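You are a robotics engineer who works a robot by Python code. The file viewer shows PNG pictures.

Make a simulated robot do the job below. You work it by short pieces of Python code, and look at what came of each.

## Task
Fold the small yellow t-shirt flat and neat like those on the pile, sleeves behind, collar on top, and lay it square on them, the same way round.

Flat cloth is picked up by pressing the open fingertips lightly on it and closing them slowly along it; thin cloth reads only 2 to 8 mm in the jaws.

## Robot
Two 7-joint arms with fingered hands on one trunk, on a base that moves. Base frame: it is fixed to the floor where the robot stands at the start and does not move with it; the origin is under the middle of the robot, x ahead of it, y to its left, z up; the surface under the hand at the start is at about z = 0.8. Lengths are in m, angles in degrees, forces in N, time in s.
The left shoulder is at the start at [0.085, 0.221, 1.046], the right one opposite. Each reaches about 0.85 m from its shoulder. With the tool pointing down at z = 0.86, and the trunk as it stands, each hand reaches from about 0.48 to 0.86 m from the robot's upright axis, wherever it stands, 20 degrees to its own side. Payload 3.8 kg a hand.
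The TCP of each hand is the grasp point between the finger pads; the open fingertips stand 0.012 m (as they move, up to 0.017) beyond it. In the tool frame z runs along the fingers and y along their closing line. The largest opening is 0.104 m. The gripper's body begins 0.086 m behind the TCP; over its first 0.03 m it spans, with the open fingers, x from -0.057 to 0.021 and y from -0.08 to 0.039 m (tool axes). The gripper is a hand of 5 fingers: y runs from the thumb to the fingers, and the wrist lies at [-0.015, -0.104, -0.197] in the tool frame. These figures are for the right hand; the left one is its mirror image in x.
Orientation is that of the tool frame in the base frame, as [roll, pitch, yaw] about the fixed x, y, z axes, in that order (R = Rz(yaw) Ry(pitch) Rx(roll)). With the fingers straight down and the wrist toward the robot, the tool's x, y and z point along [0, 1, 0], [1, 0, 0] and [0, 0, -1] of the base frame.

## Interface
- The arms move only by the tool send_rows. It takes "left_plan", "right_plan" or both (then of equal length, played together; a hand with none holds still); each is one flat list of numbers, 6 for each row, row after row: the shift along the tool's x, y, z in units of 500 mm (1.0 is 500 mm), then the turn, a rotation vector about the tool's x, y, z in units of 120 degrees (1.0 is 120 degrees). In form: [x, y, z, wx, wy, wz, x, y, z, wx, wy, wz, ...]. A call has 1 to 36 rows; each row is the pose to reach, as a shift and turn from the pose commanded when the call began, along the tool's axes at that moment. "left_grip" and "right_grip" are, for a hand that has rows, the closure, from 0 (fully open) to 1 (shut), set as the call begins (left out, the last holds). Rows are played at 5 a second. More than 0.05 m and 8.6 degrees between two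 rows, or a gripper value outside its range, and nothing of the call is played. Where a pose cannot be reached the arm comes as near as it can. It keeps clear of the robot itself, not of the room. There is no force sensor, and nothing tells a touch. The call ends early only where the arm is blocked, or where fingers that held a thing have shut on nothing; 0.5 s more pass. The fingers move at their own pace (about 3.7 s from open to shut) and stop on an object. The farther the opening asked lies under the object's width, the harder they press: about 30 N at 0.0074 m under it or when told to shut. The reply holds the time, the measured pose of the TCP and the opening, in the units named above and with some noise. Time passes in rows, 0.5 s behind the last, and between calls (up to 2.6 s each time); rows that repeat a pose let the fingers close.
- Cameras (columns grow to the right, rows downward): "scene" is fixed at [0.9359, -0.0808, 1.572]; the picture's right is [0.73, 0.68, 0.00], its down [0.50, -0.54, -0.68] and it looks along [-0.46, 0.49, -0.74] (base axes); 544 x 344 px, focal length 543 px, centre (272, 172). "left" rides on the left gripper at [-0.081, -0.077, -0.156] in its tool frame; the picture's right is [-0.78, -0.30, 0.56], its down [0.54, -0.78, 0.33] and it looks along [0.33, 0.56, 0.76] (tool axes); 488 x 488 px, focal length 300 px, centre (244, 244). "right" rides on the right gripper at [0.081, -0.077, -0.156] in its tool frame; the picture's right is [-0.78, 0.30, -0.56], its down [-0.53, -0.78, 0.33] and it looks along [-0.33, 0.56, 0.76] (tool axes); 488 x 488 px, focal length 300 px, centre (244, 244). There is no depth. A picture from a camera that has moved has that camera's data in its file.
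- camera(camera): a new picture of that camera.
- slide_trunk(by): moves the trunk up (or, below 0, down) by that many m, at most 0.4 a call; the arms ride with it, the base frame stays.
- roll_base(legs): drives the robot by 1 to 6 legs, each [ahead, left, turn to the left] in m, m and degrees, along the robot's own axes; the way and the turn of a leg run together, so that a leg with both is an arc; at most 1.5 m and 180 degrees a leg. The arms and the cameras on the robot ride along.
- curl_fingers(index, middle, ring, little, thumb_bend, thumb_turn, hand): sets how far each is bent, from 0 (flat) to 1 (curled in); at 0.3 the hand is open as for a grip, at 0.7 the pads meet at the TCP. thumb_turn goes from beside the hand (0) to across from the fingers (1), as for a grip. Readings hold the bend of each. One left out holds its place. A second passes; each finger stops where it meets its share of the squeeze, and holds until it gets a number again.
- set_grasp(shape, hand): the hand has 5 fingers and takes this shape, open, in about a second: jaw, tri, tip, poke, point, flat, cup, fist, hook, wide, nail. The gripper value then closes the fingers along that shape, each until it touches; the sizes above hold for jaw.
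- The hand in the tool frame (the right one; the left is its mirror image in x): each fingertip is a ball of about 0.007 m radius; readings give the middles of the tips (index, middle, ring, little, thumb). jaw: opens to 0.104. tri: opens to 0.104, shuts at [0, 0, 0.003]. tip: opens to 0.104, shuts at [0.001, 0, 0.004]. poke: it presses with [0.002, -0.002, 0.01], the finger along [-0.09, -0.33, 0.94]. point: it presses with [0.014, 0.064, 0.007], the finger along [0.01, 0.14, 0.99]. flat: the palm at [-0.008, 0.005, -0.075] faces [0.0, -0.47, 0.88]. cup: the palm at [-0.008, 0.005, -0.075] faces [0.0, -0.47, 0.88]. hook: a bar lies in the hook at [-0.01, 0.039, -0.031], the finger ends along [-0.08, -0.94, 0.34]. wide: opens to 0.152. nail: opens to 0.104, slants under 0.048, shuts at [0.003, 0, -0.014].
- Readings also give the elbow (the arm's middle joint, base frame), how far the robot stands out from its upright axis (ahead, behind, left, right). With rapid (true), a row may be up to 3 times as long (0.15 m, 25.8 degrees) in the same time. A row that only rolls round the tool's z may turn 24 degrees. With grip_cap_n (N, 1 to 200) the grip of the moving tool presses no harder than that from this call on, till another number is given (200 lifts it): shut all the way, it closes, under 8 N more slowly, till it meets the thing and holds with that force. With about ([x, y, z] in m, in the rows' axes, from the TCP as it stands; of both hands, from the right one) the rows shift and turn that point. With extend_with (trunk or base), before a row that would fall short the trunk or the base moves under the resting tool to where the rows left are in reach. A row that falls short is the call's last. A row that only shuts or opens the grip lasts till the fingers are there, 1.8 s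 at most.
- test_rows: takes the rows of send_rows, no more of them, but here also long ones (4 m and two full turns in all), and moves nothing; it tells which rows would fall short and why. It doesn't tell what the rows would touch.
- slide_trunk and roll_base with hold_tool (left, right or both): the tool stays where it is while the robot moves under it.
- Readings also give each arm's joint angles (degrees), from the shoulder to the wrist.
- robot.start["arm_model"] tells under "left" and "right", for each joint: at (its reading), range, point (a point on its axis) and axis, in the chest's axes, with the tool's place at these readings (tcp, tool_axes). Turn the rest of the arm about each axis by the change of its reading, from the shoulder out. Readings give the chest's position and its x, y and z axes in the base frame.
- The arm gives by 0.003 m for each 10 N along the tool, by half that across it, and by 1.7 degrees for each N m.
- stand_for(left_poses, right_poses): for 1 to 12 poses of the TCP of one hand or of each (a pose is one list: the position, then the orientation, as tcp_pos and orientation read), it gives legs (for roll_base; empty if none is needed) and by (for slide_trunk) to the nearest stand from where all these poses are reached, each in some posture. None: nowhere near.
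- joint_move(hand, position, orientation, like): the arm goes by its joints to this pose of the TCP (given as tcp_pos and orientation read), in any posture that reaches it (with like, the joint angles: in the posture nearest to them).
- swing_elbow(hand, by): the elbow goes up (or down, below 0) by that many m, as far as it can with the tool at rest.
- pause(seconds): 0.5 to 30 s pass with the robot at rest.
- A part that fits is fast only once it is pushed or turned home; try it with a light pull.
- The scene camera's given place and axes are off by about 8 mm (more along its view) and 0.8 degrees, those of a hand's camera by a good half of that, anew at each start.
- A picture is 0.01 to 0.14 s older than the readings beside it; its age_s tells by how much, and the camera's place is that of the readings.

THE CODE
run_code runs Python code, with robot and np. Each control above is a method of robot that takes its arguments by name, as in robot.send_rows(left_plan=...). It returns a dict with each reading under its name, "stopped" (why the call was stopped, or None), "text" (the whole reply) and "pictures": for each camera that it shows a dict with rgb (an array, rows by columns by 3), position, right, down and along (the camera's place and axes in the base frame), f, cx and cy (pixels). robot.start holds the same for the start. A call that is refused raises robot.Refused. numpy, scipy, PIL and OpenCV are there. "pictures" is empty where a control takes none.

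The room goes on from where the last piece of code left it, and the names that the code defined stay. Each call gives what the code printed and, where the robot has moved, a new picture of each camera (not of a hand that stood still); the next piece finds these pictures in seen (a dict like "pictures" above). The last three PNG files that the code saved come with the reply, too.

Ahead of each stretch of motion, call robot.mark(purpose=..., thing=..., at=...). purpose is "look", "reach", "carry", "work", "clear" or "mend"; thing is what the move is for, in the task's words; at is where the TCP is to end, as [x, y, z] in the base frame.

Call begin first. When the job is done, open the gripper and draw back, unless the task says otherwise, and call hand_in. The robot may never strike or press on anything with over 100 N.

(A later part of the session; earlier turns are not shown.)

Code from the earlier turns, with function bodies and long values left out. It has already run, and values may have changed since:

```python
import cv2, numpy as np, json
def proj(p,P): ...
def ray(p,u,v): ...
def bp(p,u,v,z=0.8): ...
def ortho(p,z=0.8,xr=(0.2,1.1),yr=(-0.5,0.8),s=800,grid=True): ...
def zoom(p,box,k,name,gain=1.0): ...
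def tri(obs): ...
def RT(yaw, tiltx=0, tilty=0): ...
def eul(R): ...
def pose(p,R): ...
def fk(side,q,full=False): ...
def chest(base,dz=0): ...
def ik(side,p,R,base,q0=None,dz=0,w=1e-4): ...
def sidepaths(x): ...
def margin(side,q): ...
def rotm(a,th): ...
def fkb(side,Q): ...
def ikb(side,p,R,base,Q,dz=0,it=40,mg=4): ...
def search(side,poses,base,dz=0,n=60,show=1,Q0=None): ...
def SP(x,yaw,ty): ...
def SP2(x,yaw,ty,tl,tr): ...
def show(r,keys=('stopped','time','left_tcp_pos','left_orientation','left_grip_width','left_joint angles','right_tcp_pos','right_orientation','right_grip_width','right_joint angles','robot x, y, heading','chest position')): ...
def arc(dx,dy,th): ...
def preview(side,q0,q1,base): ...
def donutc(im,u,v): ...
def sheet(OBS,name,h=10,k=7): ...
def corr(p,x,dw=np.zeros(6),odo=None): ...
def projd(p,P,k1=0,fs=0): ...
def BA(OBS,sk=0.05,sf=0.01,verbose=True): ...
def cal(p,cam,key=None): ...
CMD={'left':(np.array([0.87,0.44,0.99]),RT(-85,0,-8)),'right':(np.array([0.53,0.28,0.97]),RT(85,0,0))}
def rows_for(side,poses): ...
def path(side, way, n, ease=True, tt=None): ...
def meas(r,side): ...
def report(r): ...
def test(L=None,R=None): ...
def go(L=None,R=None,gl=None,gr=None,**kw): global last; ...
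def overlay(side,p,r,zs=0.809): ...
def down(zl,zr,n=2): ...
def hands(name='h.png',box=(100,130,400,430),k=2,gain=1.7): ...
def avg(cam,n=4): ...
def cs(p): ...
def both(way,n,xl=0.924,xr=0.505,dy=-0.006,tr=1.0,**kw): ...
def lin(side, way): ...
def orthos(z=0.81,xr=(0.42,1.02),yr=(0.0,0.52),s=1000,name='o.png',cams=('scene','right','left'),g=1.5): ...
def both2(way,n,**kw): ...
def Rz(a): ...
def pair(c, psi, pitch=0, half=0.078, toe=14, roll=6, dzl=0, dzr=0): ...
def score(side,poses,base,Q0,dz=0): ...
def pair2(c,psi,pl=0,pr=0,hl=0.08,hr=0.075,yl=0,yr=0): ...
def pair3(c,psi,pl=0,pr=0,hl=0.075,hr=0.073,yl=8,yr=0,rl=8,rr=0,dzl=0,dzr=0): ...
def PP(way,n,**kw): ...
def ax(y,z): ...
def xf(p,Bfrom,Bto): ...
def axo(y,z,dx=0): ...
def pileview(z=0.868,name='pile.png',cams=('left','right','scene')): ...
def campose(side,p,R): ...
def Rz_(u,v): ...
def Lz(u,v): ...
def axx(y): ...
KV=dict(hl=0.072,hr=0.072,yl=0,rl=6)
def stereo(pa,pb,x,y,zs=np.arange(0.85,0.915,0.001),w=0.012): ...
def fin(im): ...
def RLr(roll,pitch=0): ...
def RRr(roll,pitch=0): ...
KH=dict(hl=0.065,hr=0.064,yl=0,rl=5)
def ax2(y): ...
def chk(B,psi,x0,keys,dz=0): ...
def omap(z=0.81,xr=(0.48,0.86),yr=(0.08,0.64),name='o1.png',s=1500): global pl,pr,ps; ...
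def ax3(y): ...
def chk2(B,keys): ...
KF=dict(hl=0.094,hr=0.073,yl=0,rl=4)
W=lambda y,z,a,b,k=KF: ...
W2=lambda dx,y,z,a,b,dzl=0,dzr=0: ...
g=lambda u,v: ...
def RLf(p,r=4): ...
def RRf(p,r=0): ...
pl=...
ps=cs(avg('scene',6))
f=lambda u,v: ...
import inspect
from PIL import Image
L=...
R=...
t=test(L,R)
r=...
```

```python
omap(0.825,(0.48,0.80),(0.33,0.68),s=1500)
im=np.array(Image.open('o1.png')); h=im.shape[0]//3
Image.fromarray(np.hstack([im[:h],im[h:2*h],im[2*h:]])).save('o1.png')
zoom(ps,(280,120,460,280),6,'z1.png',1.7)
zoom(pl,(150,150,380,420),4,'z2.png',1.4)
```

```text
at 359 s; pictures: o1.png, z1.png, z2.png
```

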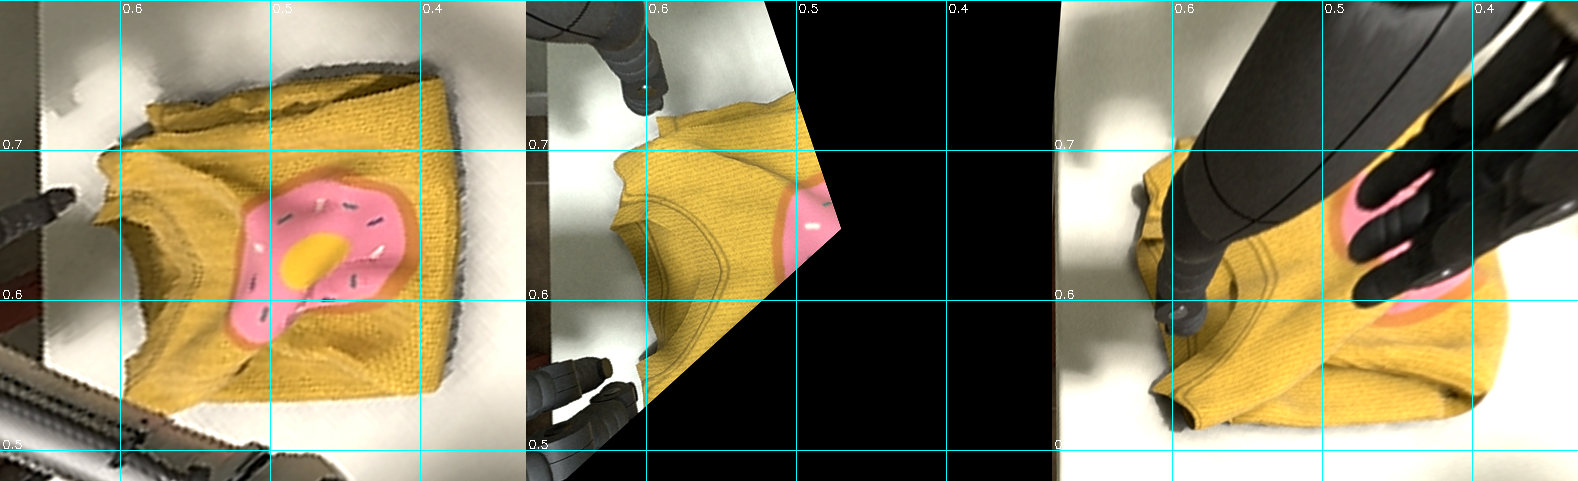

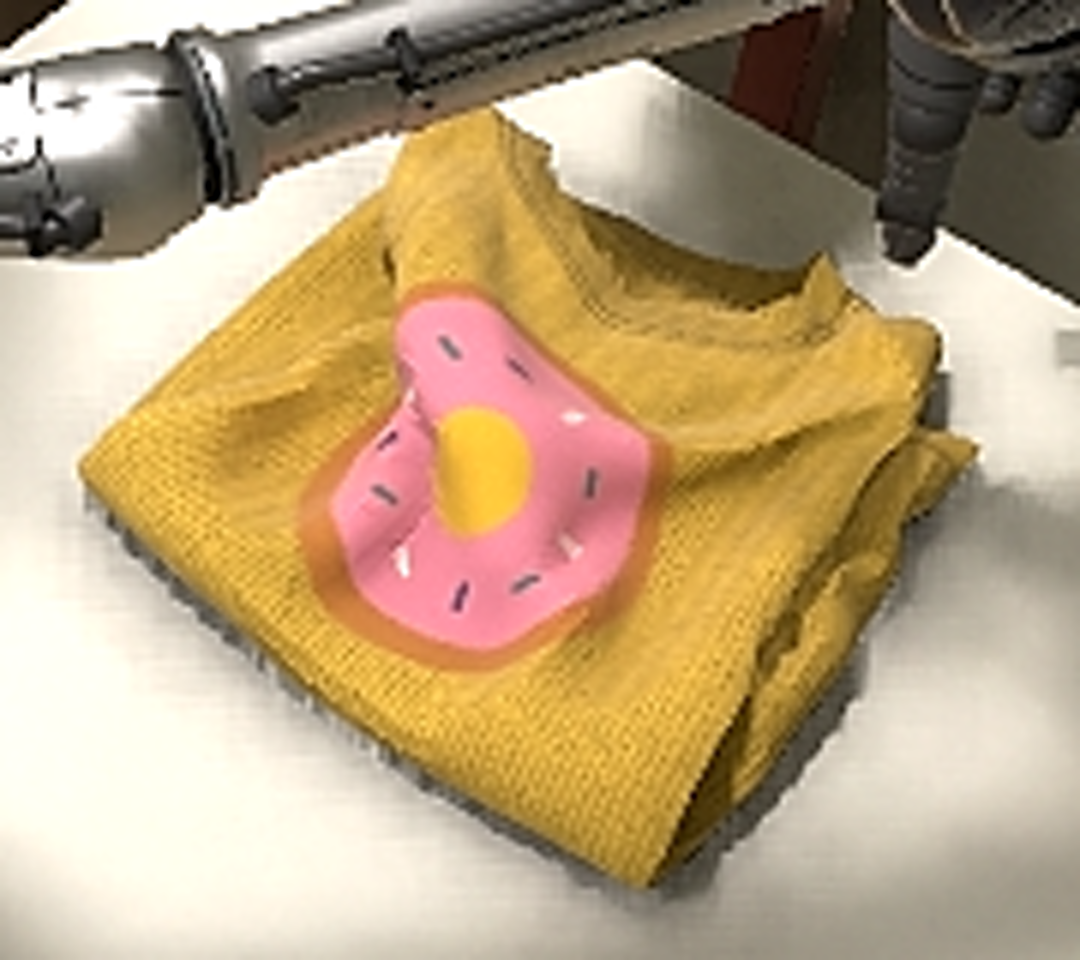

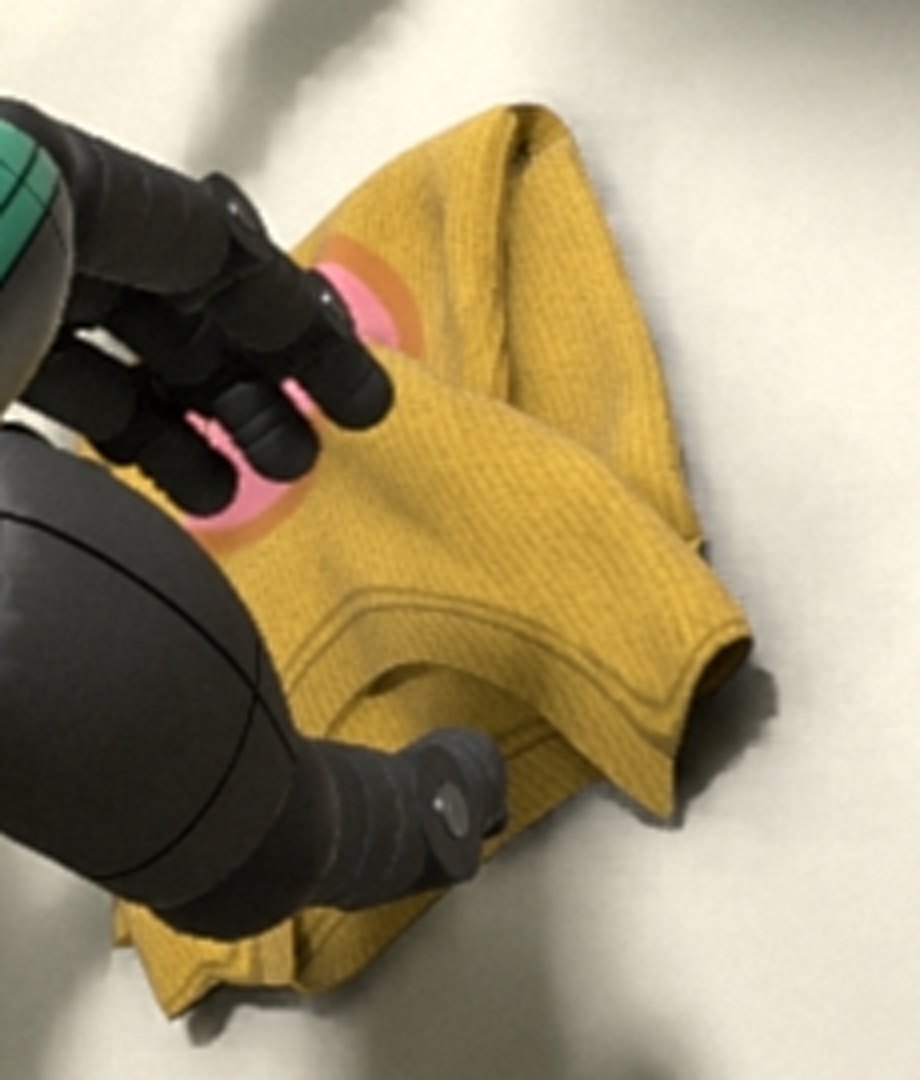

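```python
pRp=(0.577,0.392,0.832); pLs=(0.540,0.590,0.834)
R=path('right',[((0.64,0.47,0.915),RRf(-4)),((0.58,0.396,0.875),RRf(-10)),(pRp,RRf(-10))],16)
L=path('left',[((0.540,0.592,0.875),RLf(-6)),(pLs,RLf(-4))],16)
t=test(L,R)
if 'every row' in t['text']:
    robot.mark(purpose='work',thing='small yellow t-shirt (smooth the top half)',at=list(pLs))
    r=go(L,R)
```

```text
every row is in reach
left fingertips at the last pose, as now bent (base frame): [[0.54, 0.556, 0.832], [0.557, 0.558, 0.834], [0.572, 0.559, 0.838], [0.586, 0.559, 0.852], [0.538, 0.623, 0.829]]
right fingertips at the last pose, as now bent (base frame): [[0.567, 0.423, 0.823], [0.584, 0.425, 0.823], [0.6, 0.429, 0.826], [0.615, 0.435, 0.838], [0.581, 0.359, 0.835]]
t 362.2 stopped None
  left cmd [0.54  0.59  0.834] err mm [ 2.2 -0.5  0.1] rot [ 0.1 -0.2 -0.3] w 0.0521 q [76, 71, -60, 113, 115, -70, -62]
     tips [[-0.0065, 0.0329, 0.0044], [0.0117, 0.0339, 0.0043], [0.0269, 0.0343, 0.0007], [0.0409, 0.0362, -0.0125], [0.0006, -0.033, 0.0038]]
  right cmd [0.577 0.392 0.832] err mm [0.  0.2 0.2] rot [-0.1  0.2 -0.1] w 0.0515 q [107, 40, -91, 112, 97, -63, -14]
     tips [[0.0055, 0.0326, 0.0035], [-0.0113, 0.0326, 0.0038], [-0.0271, 0.0338, 0.0006], [-0.0431, 0.0356, -0.0113], [0.0001, -0.0341, 0.0026]]
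at 362 s; pictures: scene, right, left
```

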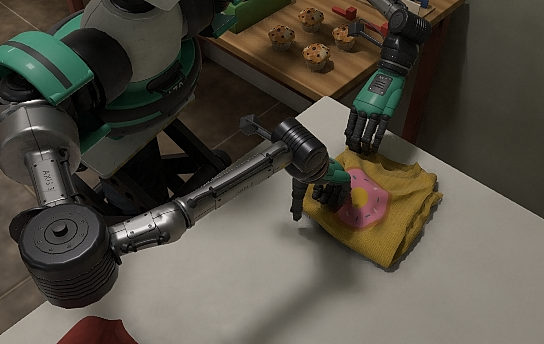

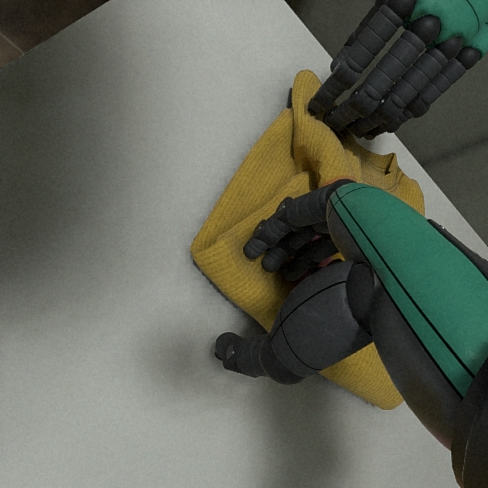

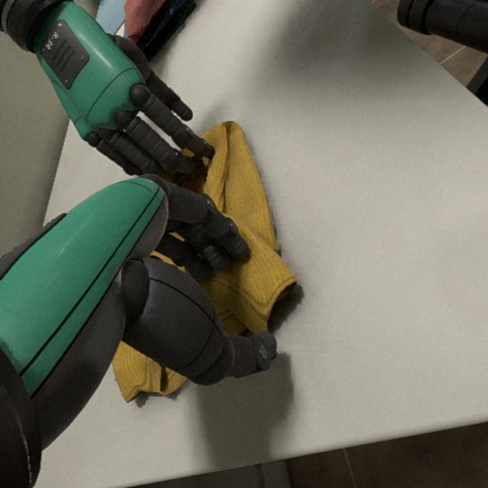

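```python
pr=cal(avg('right',4),'right'); pl=cal(avg('left',4),'left')
zoom(pr,(170,40,440,320),4,'z1.png',1.7)
zoom(pl,(100,100,340,410),4,'z2.png',1.5)
```

```text
at 362 s; pictures: z1.png, z2.png
```

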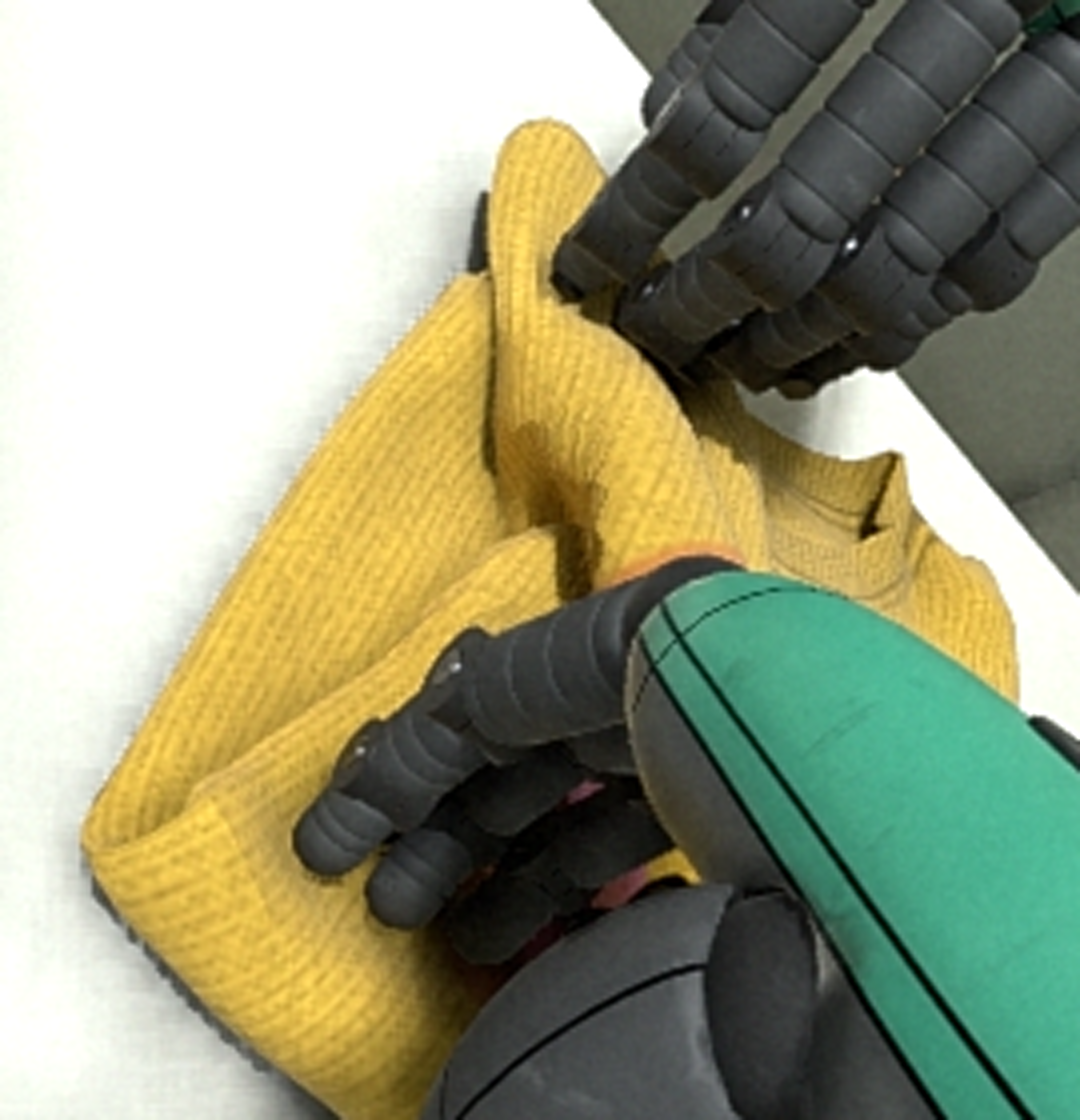

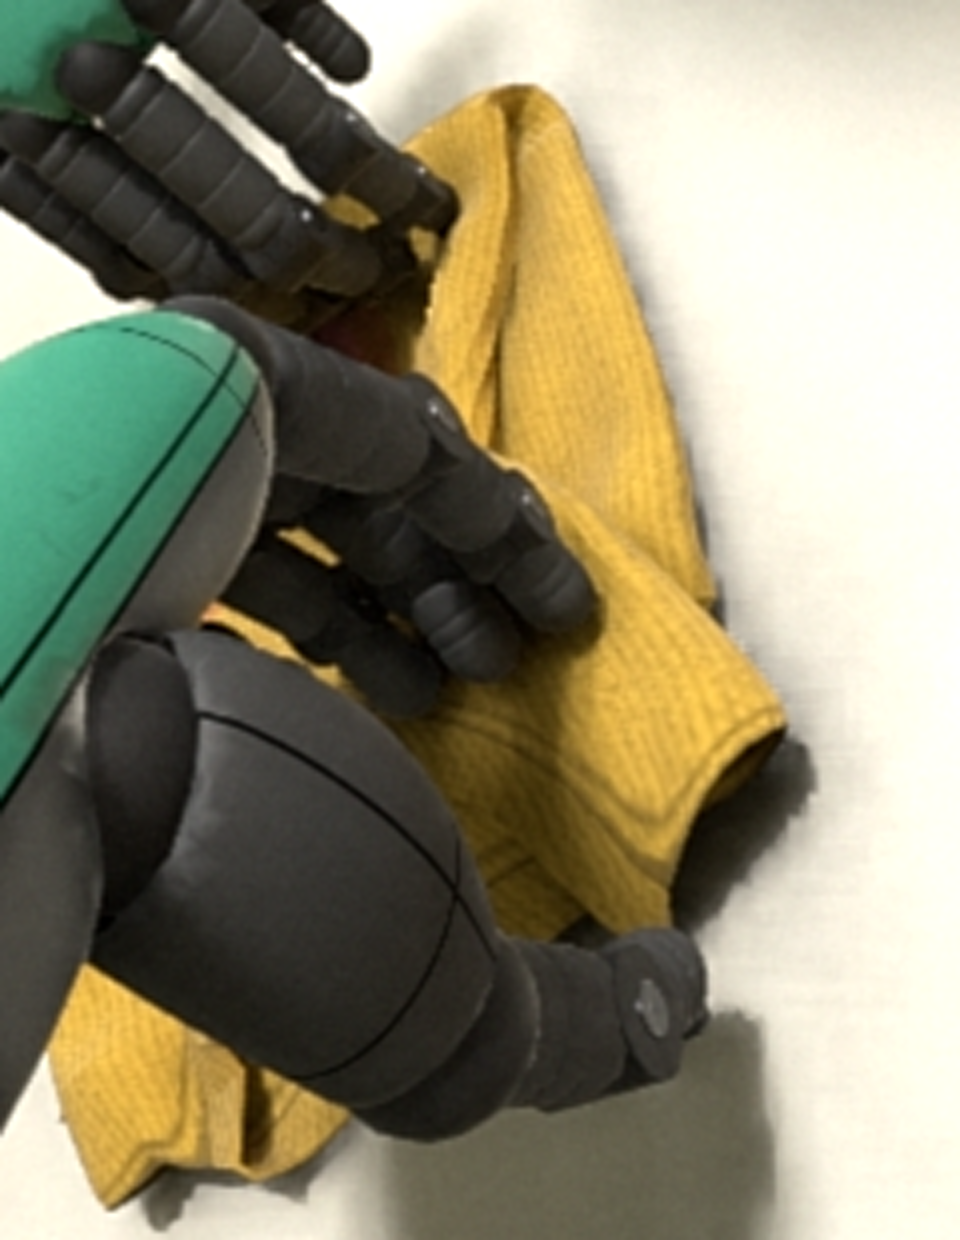

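```python
R=lin('right',[(2,(0.577,0.392,0.827),RRf(-10)),(9,(0.577,0.392,0.827),RRf(-10))])
L=lin('left',[(3,(0.540,0.591,0.829),RLf(-2)),(8,(0.552,0.616,0.828),RLf(-2))])
t=test(L,R)
if 'every row' in t['text']:
    r=go(L,R)
    pr=cal(avg('right',4),'right'); pl=cal(avg('left',4),'left'); ps=cs(avg('scene',3))
    zoom(pr,(170,40,440,320),4,'z1.png',1.7)
    zoom(pl,(100,100,340,410),4,'z2.png',1.5)
    zoom(ps,(280,120,460,280),6,'z3.png',1.7)
```

```text
every row is in reach
left fingertips at the last pose, as now bent (base frame): [[0.552, 0.582, 0.825], [0.569, 0.584, 0.826], [0.585, 0.584, 0.831], [0.599, 0.584, 0.845], [0.55, 0.649, 0.824]]
right fingertips at the last pose, as now bent (base frame): [[0.567, 0.423, 0.818], [0.584, 0.425, 0.818], [0.6, 0.429, 0.821], [0.615, 0.435, 0.833], [0.581, 0.359, 0.83]]
t 364.9 stopped None
  left cmd [0.552 0.616 0.828] err mm [ 2.3 -0.3  1.1] rot [-0.1 -0.2 -0.2] w 0.0521 q [76, 70, -60, 108, 114, -73, -65]
     tips [[-0.0065, 0.0329, 0.0044], [0.0117, 0.0339, 0.0043], [0.0269, 0.0343, 0.0007], [0.0409, 0.0362, -0.0125], [0.0006, -0.033, 0.0038]]
  right cmd [0.577 0.392 0.827] err mm [0.5 0.7 1. ] rot [-0.   0.2 -0.1] w 0.0518 q [106, 40, -92, 112, 96, -62, -14]
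     tips [[0.0055, 0.0326, 0.0035], [-0.0093, 0.0326, 0.0042], [-0.0271, 0.0338, 0.0006], [-0.0431, 0.0356, -0.0113], [0.0001, -0.0341, 0.0026]]
at 367 s; pictures: scene, right, left, z1.png, z2.png, z3.png
```

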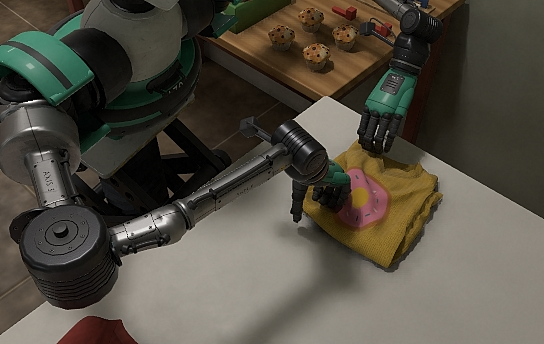

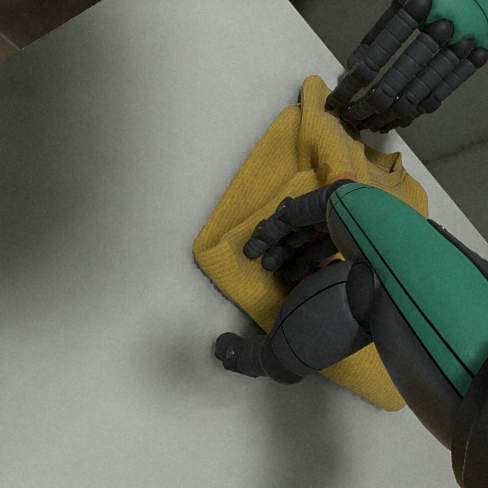

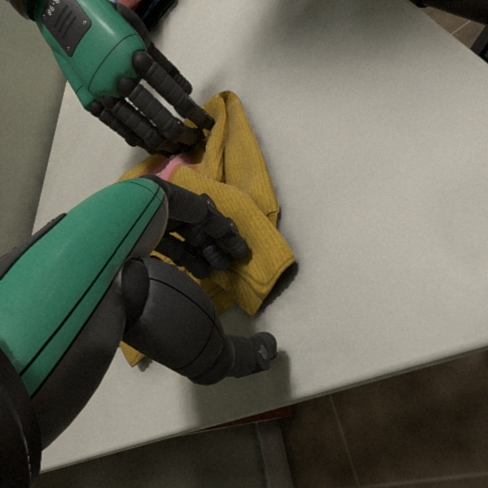

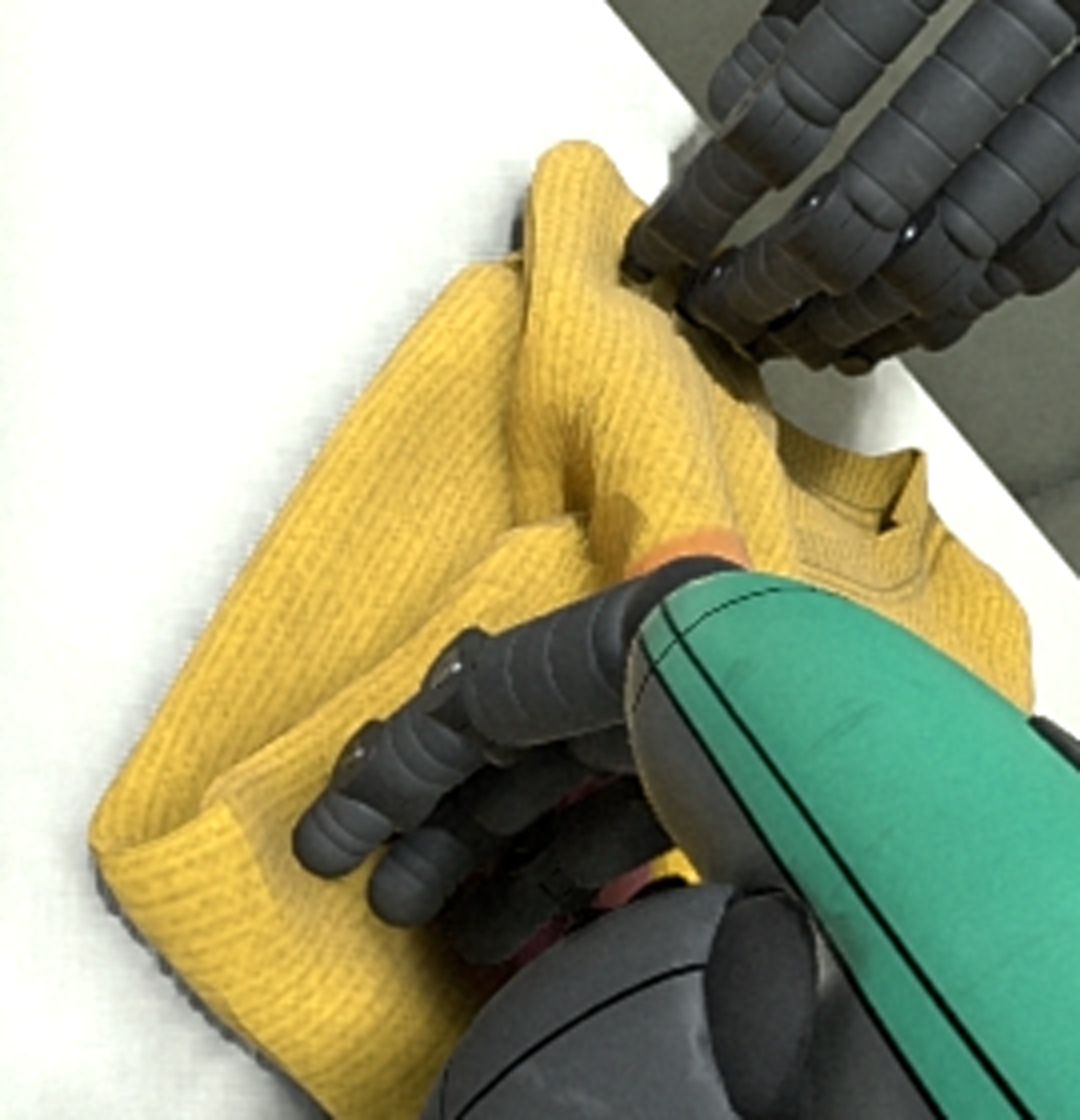

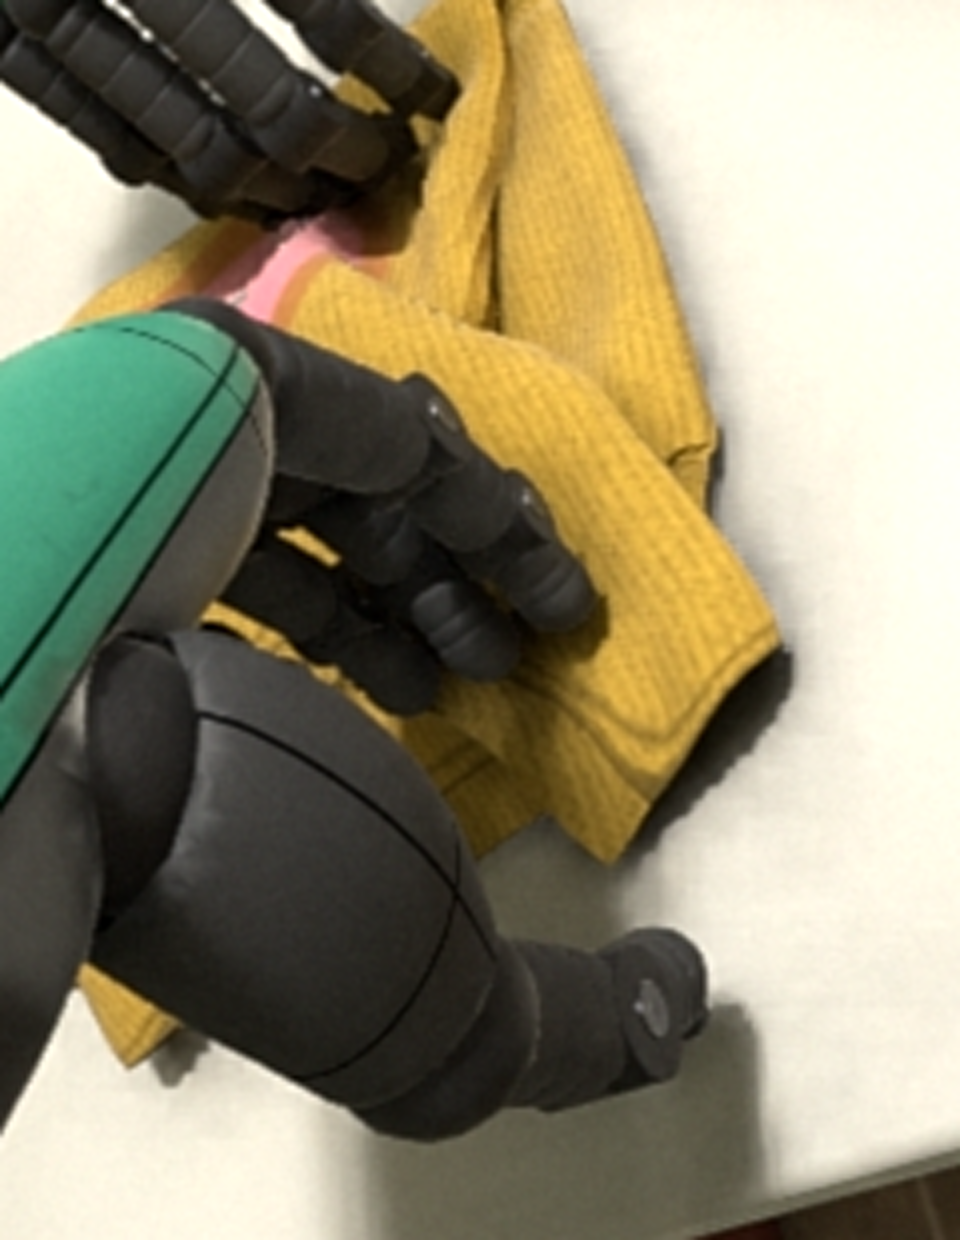

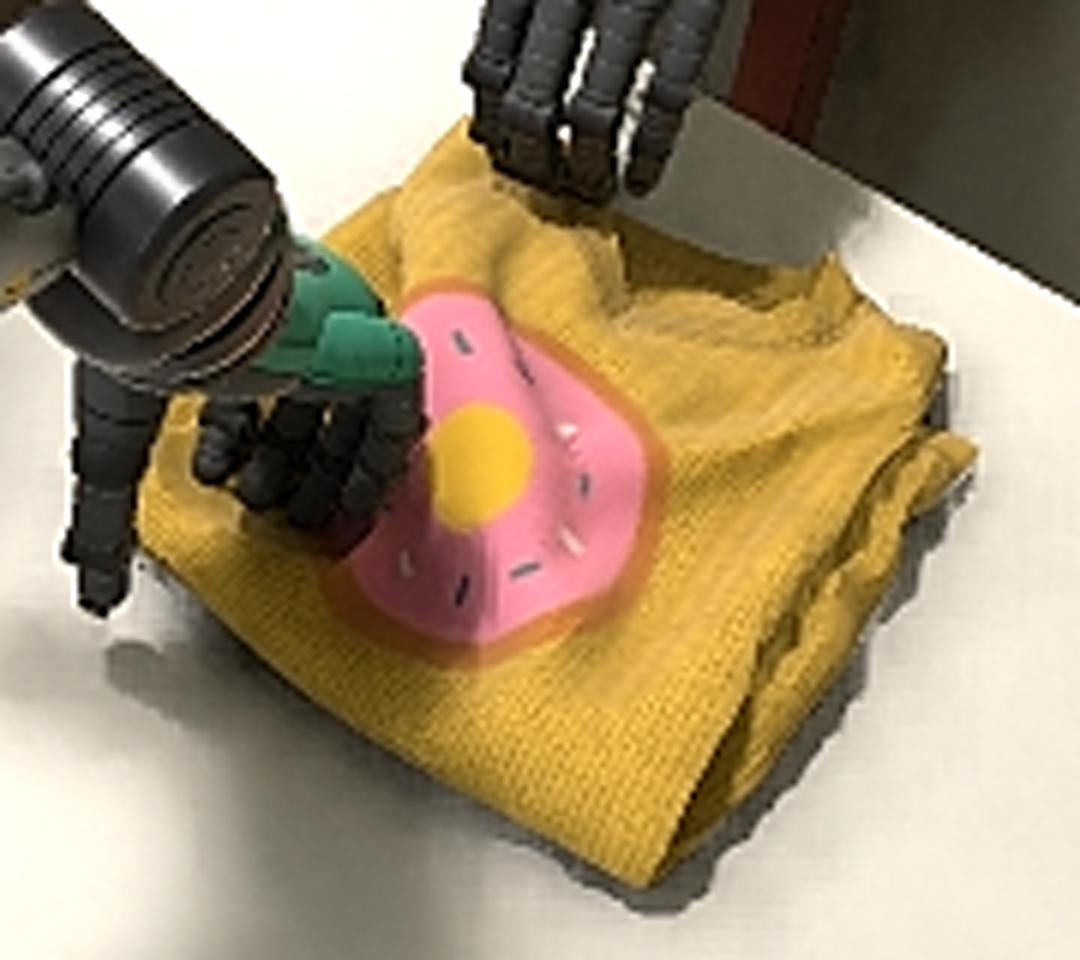

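```python
ims=[np.clip(ortho(p,0.828,(0.48,0.80),(0.33,0.68),1500)*g,0,255).astype(np.uint8) for p,g in ((ps,1.7),(pr,1.7),(pl,1.4))]
Image.fromarray(np.hstack(ims)).save('o1.png')
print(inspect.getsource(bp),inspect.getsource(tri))
for nm,(u,v) in dict(kink=(575,520),edge1=(510,535),edge0=(205,805),foldc=(92,850),sh_low=(510,420),sh_c=(550,150),hemc=(475,268),lowedge=(300,470)).items():
    print(nm,[np.round(bp(pr,170+u/4,40+v/4,z),3) for z in (0.815,0.83)])
print(pr['position'],pl['position'])
```

```text
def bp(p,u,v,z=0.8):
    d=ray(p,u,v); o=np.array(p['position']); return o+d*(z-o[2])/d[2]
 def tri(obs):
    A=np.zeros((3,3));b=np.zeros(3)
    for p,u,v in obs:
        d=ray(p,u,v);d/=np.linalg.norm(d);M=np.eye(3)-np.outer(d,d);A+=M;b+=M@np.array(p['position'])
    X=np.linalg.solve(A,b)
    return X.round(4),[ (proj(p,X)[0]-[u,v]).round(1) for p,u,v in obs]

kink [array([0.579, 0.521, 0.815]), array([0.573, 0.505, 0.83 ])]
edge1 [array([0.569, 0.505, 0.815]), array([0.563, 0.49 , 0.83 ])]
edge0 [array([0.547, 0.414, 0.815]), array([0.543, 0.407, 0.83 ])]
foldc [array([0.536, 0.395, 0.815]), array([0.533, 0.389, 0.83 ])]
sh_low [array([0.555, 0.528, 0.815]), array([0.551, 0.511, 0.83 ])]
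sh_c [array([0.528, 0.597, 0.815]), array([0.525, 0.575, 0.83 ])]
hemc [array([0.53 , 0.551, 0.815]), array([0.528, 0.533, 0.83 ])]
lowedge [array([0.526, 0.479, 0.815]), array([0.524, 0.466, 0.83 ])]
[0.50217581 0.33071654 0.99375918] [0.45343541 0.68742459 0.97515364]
at 367 s; pictures: o1.png
```

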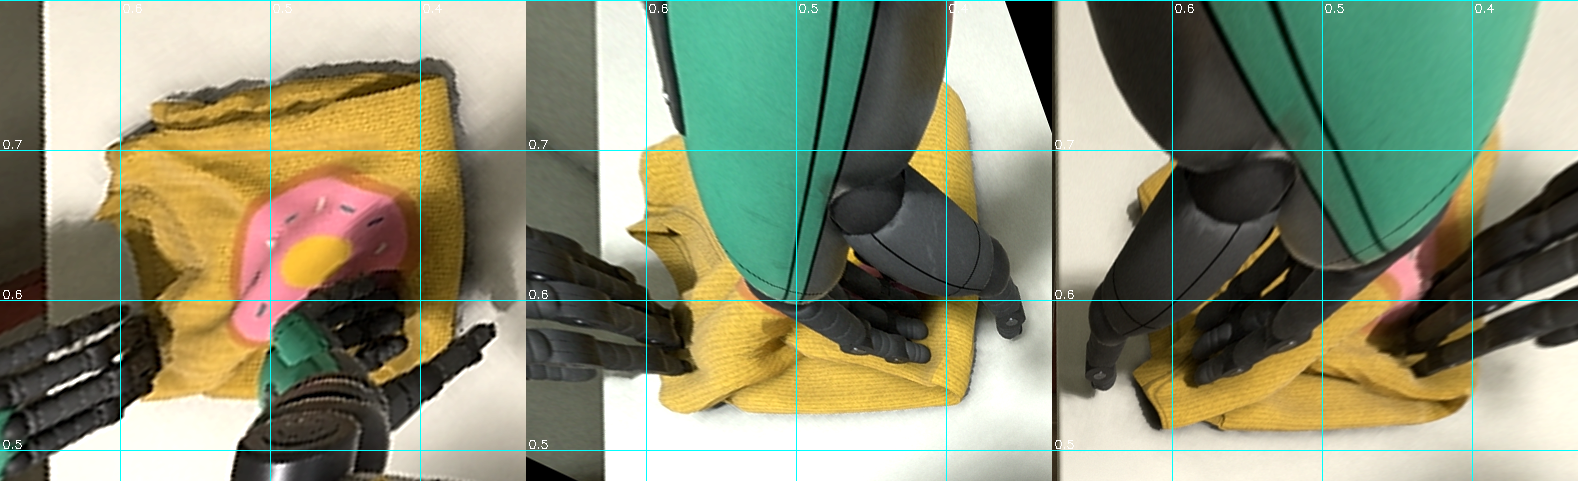

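```python
def RRp(psi,p,r=0): return pair3((0.6,0,0.9),psi,0,p,hl=0.08,hr=0.08,yl=0,rl=0,rr=r)[1][1]
idx=np.array([0.0055,0.0326,0.0035])
def tcp_for(tip,R,off=idx): return np.array(tip)-R@off
for psi in (50,60,70):
    Rk=RRp(psi,-20)
    a=tcp_for((0.584,0.478,0.828),Rk); b=tcp_for((0.552,0.468,0.828),Rk)
    R=path('right',[((0.574,0.41,0.862),RRp((psi+96.6)/2,-14)),(a+[0,0,0.022],Rk),(a,Rk)],13)
    R+= [(a+(b-a)*i/8,Rk) for i in range(1,9)]
    print(psi,a,b); t=test(None,R)
```

```text
50 [0.56929156 0.45191469 0.84243878] [0.53729156 0.44191469 0.84243878]
every row is in reach
right fingertips at the last pose, as now bent (base frame): [[0.552, 0.469, 0.828], [0.565, 0.458, 0.828], [0.579, 0.45, 0.831], [0.595, 0.444, 0.842], [0.516, 0.417, 0.852]]
60 [0.57404469 0.44975689 0.84243878] [0.54204469 0.43975689 0.84243878]
every row is in reach
right fingertips at the last pose, as now bent (base frame): [[0.552, 0.469, 0.828], [0.567, 0.461, 0.828], [0.582, 0.454, 0.831], [0.598, 0.452, 0.842], [0.526, 0.412, 0.852]]
70 [0.57910029 0.44845724 0.84243878] [0.54710029 0.43845724 0.84243878]
every row is in reach
right fingertips at the last pose, as now bent (base frame): [[0.552, 0.469, 0.828], [0.568, 0.463, 0.828], [0.583, 0.46, 0.831], [0.601, 0.46, 0.842], [0.536, 0.408, 0.852]]
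at 367 s; pictures: scene
```

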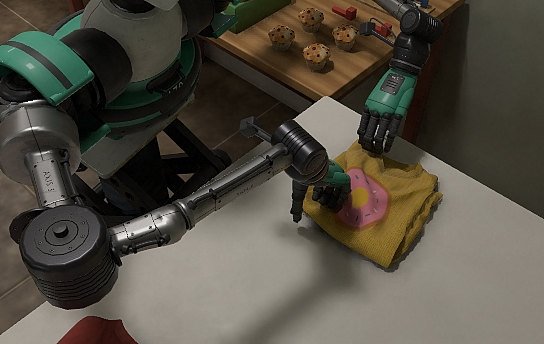

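```python
Rk=RRp(55,-20)
a=tcp_for((0.584,0.478,0.827),Rk); b=tcp_for((0.554,0.468,0.827),Rk)
R=path('right',[((0.575,0.40,0.855),RRp(88,-12)),(a+[0,-0.008,0.024],RRp(60,-19)),(a,Rk)],14,tt=[0,0.25,0.75,1])
R+= [(a+(b-a)*i/8,Rk) for i in range(1,9)]
t=test(None,R)
if 'every row' in t['text']:
    robot.mark(purpose='work',thing='small yellow t-shirt (smooth the near edge)',at=[float(v) for v in b])
    r=go(None,R)
    pr=cal(avg('right',4),'right'); pl=cal(avg('left',4),'left'); ps=cs(avg('scene',3))
    zoom(pr,(130,60,440,400),3,'z1.png',1.7)
    zoom(pl,(100,60,340,370),4,'z2.png',1.5)
    zoom(ps,(280,120,460,280),6,'z3.png',1.7)
```

```text
every row is in reach
right fingertips at the last pose, as now bent (base frame): [[0.554, 0.469, 0.827], [0.568, 0.459, 0.827], [0.582, 0.452, 0.83], [0.599, 0.448, 0.841], [0.523, 0.414, 0.851]]
t 372.3 stopped None
  left cmd [0.552 0.616 0.828] err mm [ 2.3 -0.4  0.9] rot [-0.1 -0.2 -0.2] w 0.0521 q [76, 70, -60, 109, 114, -73, -65]
     tips [[-0.0065, 0.0329, 0.0044], [0.0117, 0.0339, 0.0043], [0.0269, 0.0343, 0.0007], [0.0409, 0.0362, -0.0125], [0.0006, -0.033, 0.0038]]
  right cmd [0.5416 0.4407 0.8414] err mm [0.6 0.4 0.1] rot [-0.2  0.3  0. ] w 0.0518 q [117, 24, -98, 111, 87, -71, 46]
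     tips [[0.0055, 0.0326, 0.0035], [-0.0108, 0.0334, 0.004], [-0.0271, 0.0338, 0.0006], [-0.0431, 0.0356, -0.0113], [0.0001, -0.0341, 0.0026]]
at 378 s; pictures: scene, right, z1.png, z2.png, z3.png
```

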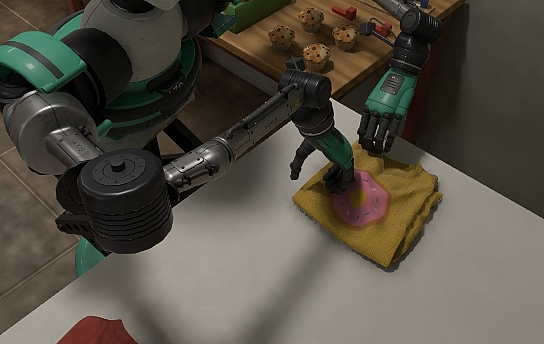

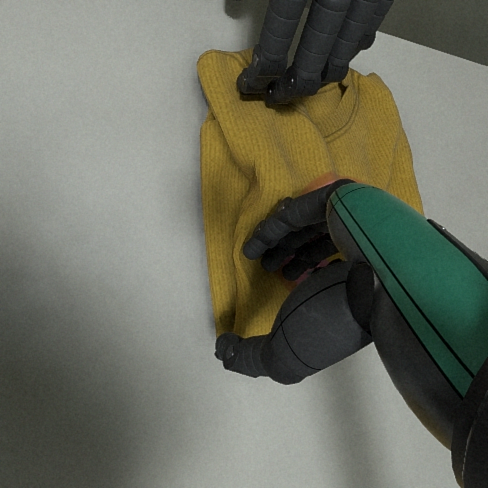

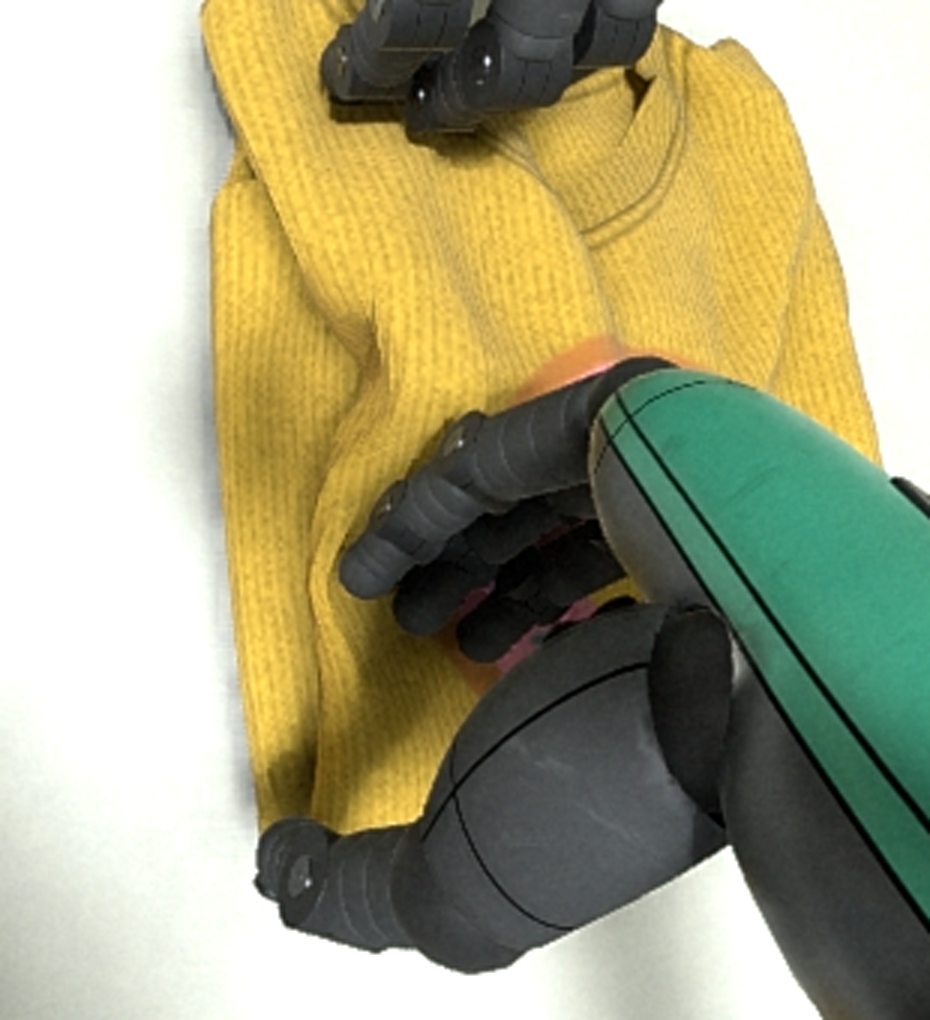

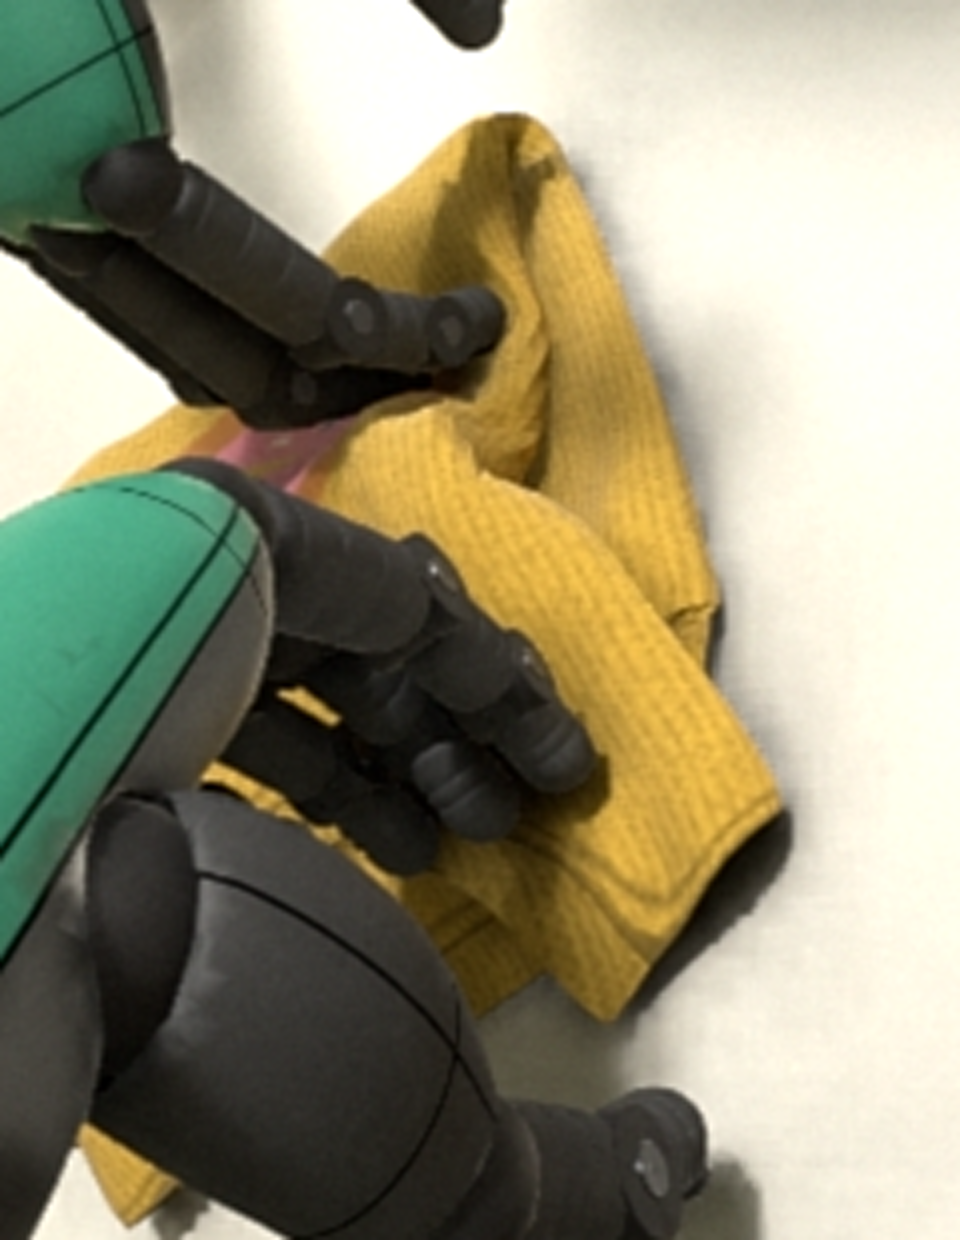

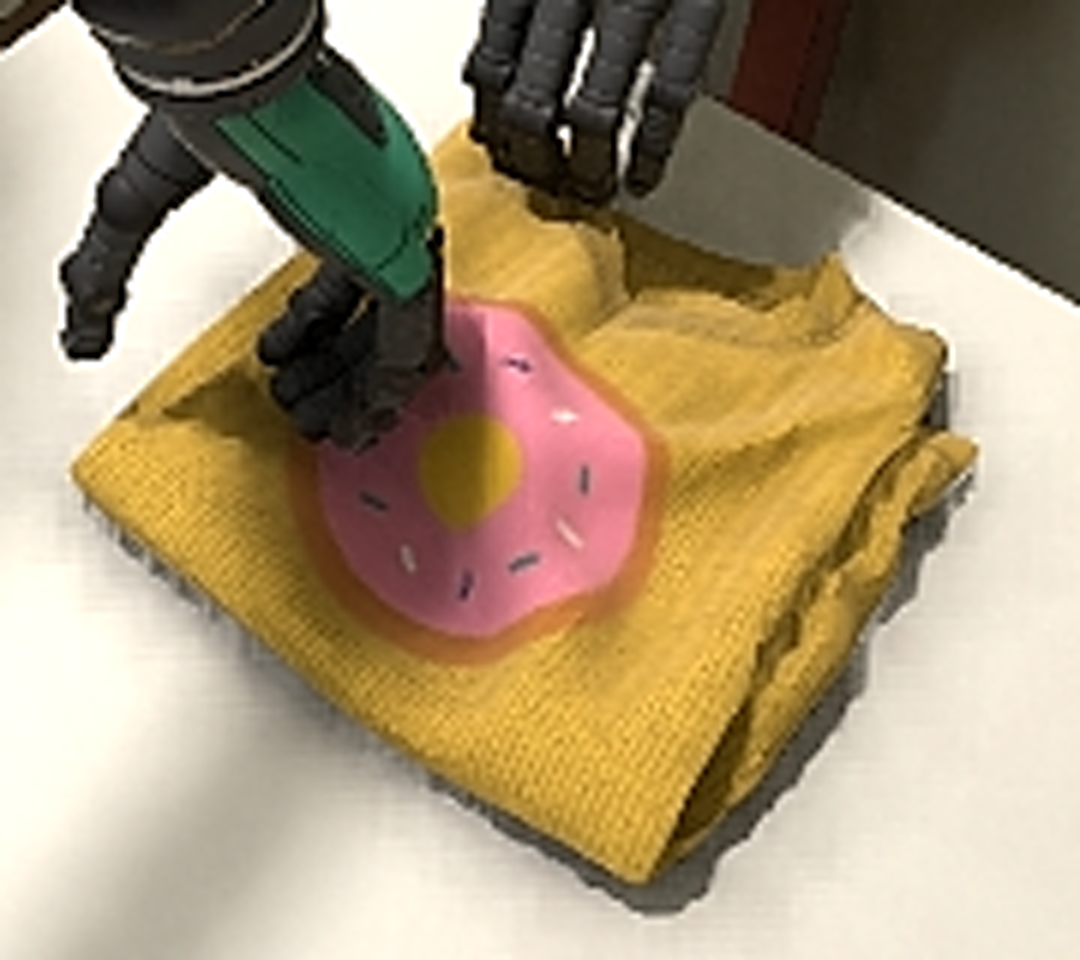

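```python
b2=b+np.array([-0.008,-0.016,-0.001])
R=lin('right',[(5,b2,Rk)])
t=test(None,R)
if 'every row' in t['text']:
    r=go(None,R)
    pr=cal(avg('right',4),'right'); pl=cal(avg('left',4),'left'); ps=cs(avg('scene',3))
    zoom(pr,(130,30,440,400),3,'z1.png',1.7)
    zoom(pl,(100,60,340,370),4,'z2.png',1.5)
    zoom(ps,(280,120,460,280),6,'z3.png',1.7)
```

```text
every row is in reach
right fingertips at the last pose, as now bent (base frame): [[0.546, 0.453, 0.826], [0.56, 0.443, 0.826], [0.574, 0.436, 0.829], [0.591, 0.432, 0.84], [0.515, 0.398, 0.85]]
t 382.2 stopped None
  left cmd [0.552 0.616 0.828] err mm [ 2.2 -0.5  0.9] rot [-0.1 -0.2 -0.2] w 0.0521 q [76, 70, -60, 109, 114, -73, -65]
     tips [[-0.0065, 0.0329, 0.0044], [0.0117, 0.0339, 0.0043], [0.0269, 0.0343, 0.0007], [0.0409, 0.0362, -0.0125], [0.0006, -0.033, 0.0038]]
  right cmd [0.5336 0.4247 0.8404] err mm [0.6 0.6 0.2] rot [-0.1  0.3 -0.1] w 0.0518 q [117, 27, -98, 115, 86, -72, 47]
     tips [[0.0055, 0.0326, 0.0035], [-0.0108, 0.0334, 0.004], [-0.0271, 0.0338, 0.0006], [-0.0431, 0.0356, -0.0113], [0.0001, -0.0341, 0.0026]]
at 382 s; pictures: scene, right, z1.png, z2.png, z3.png
```

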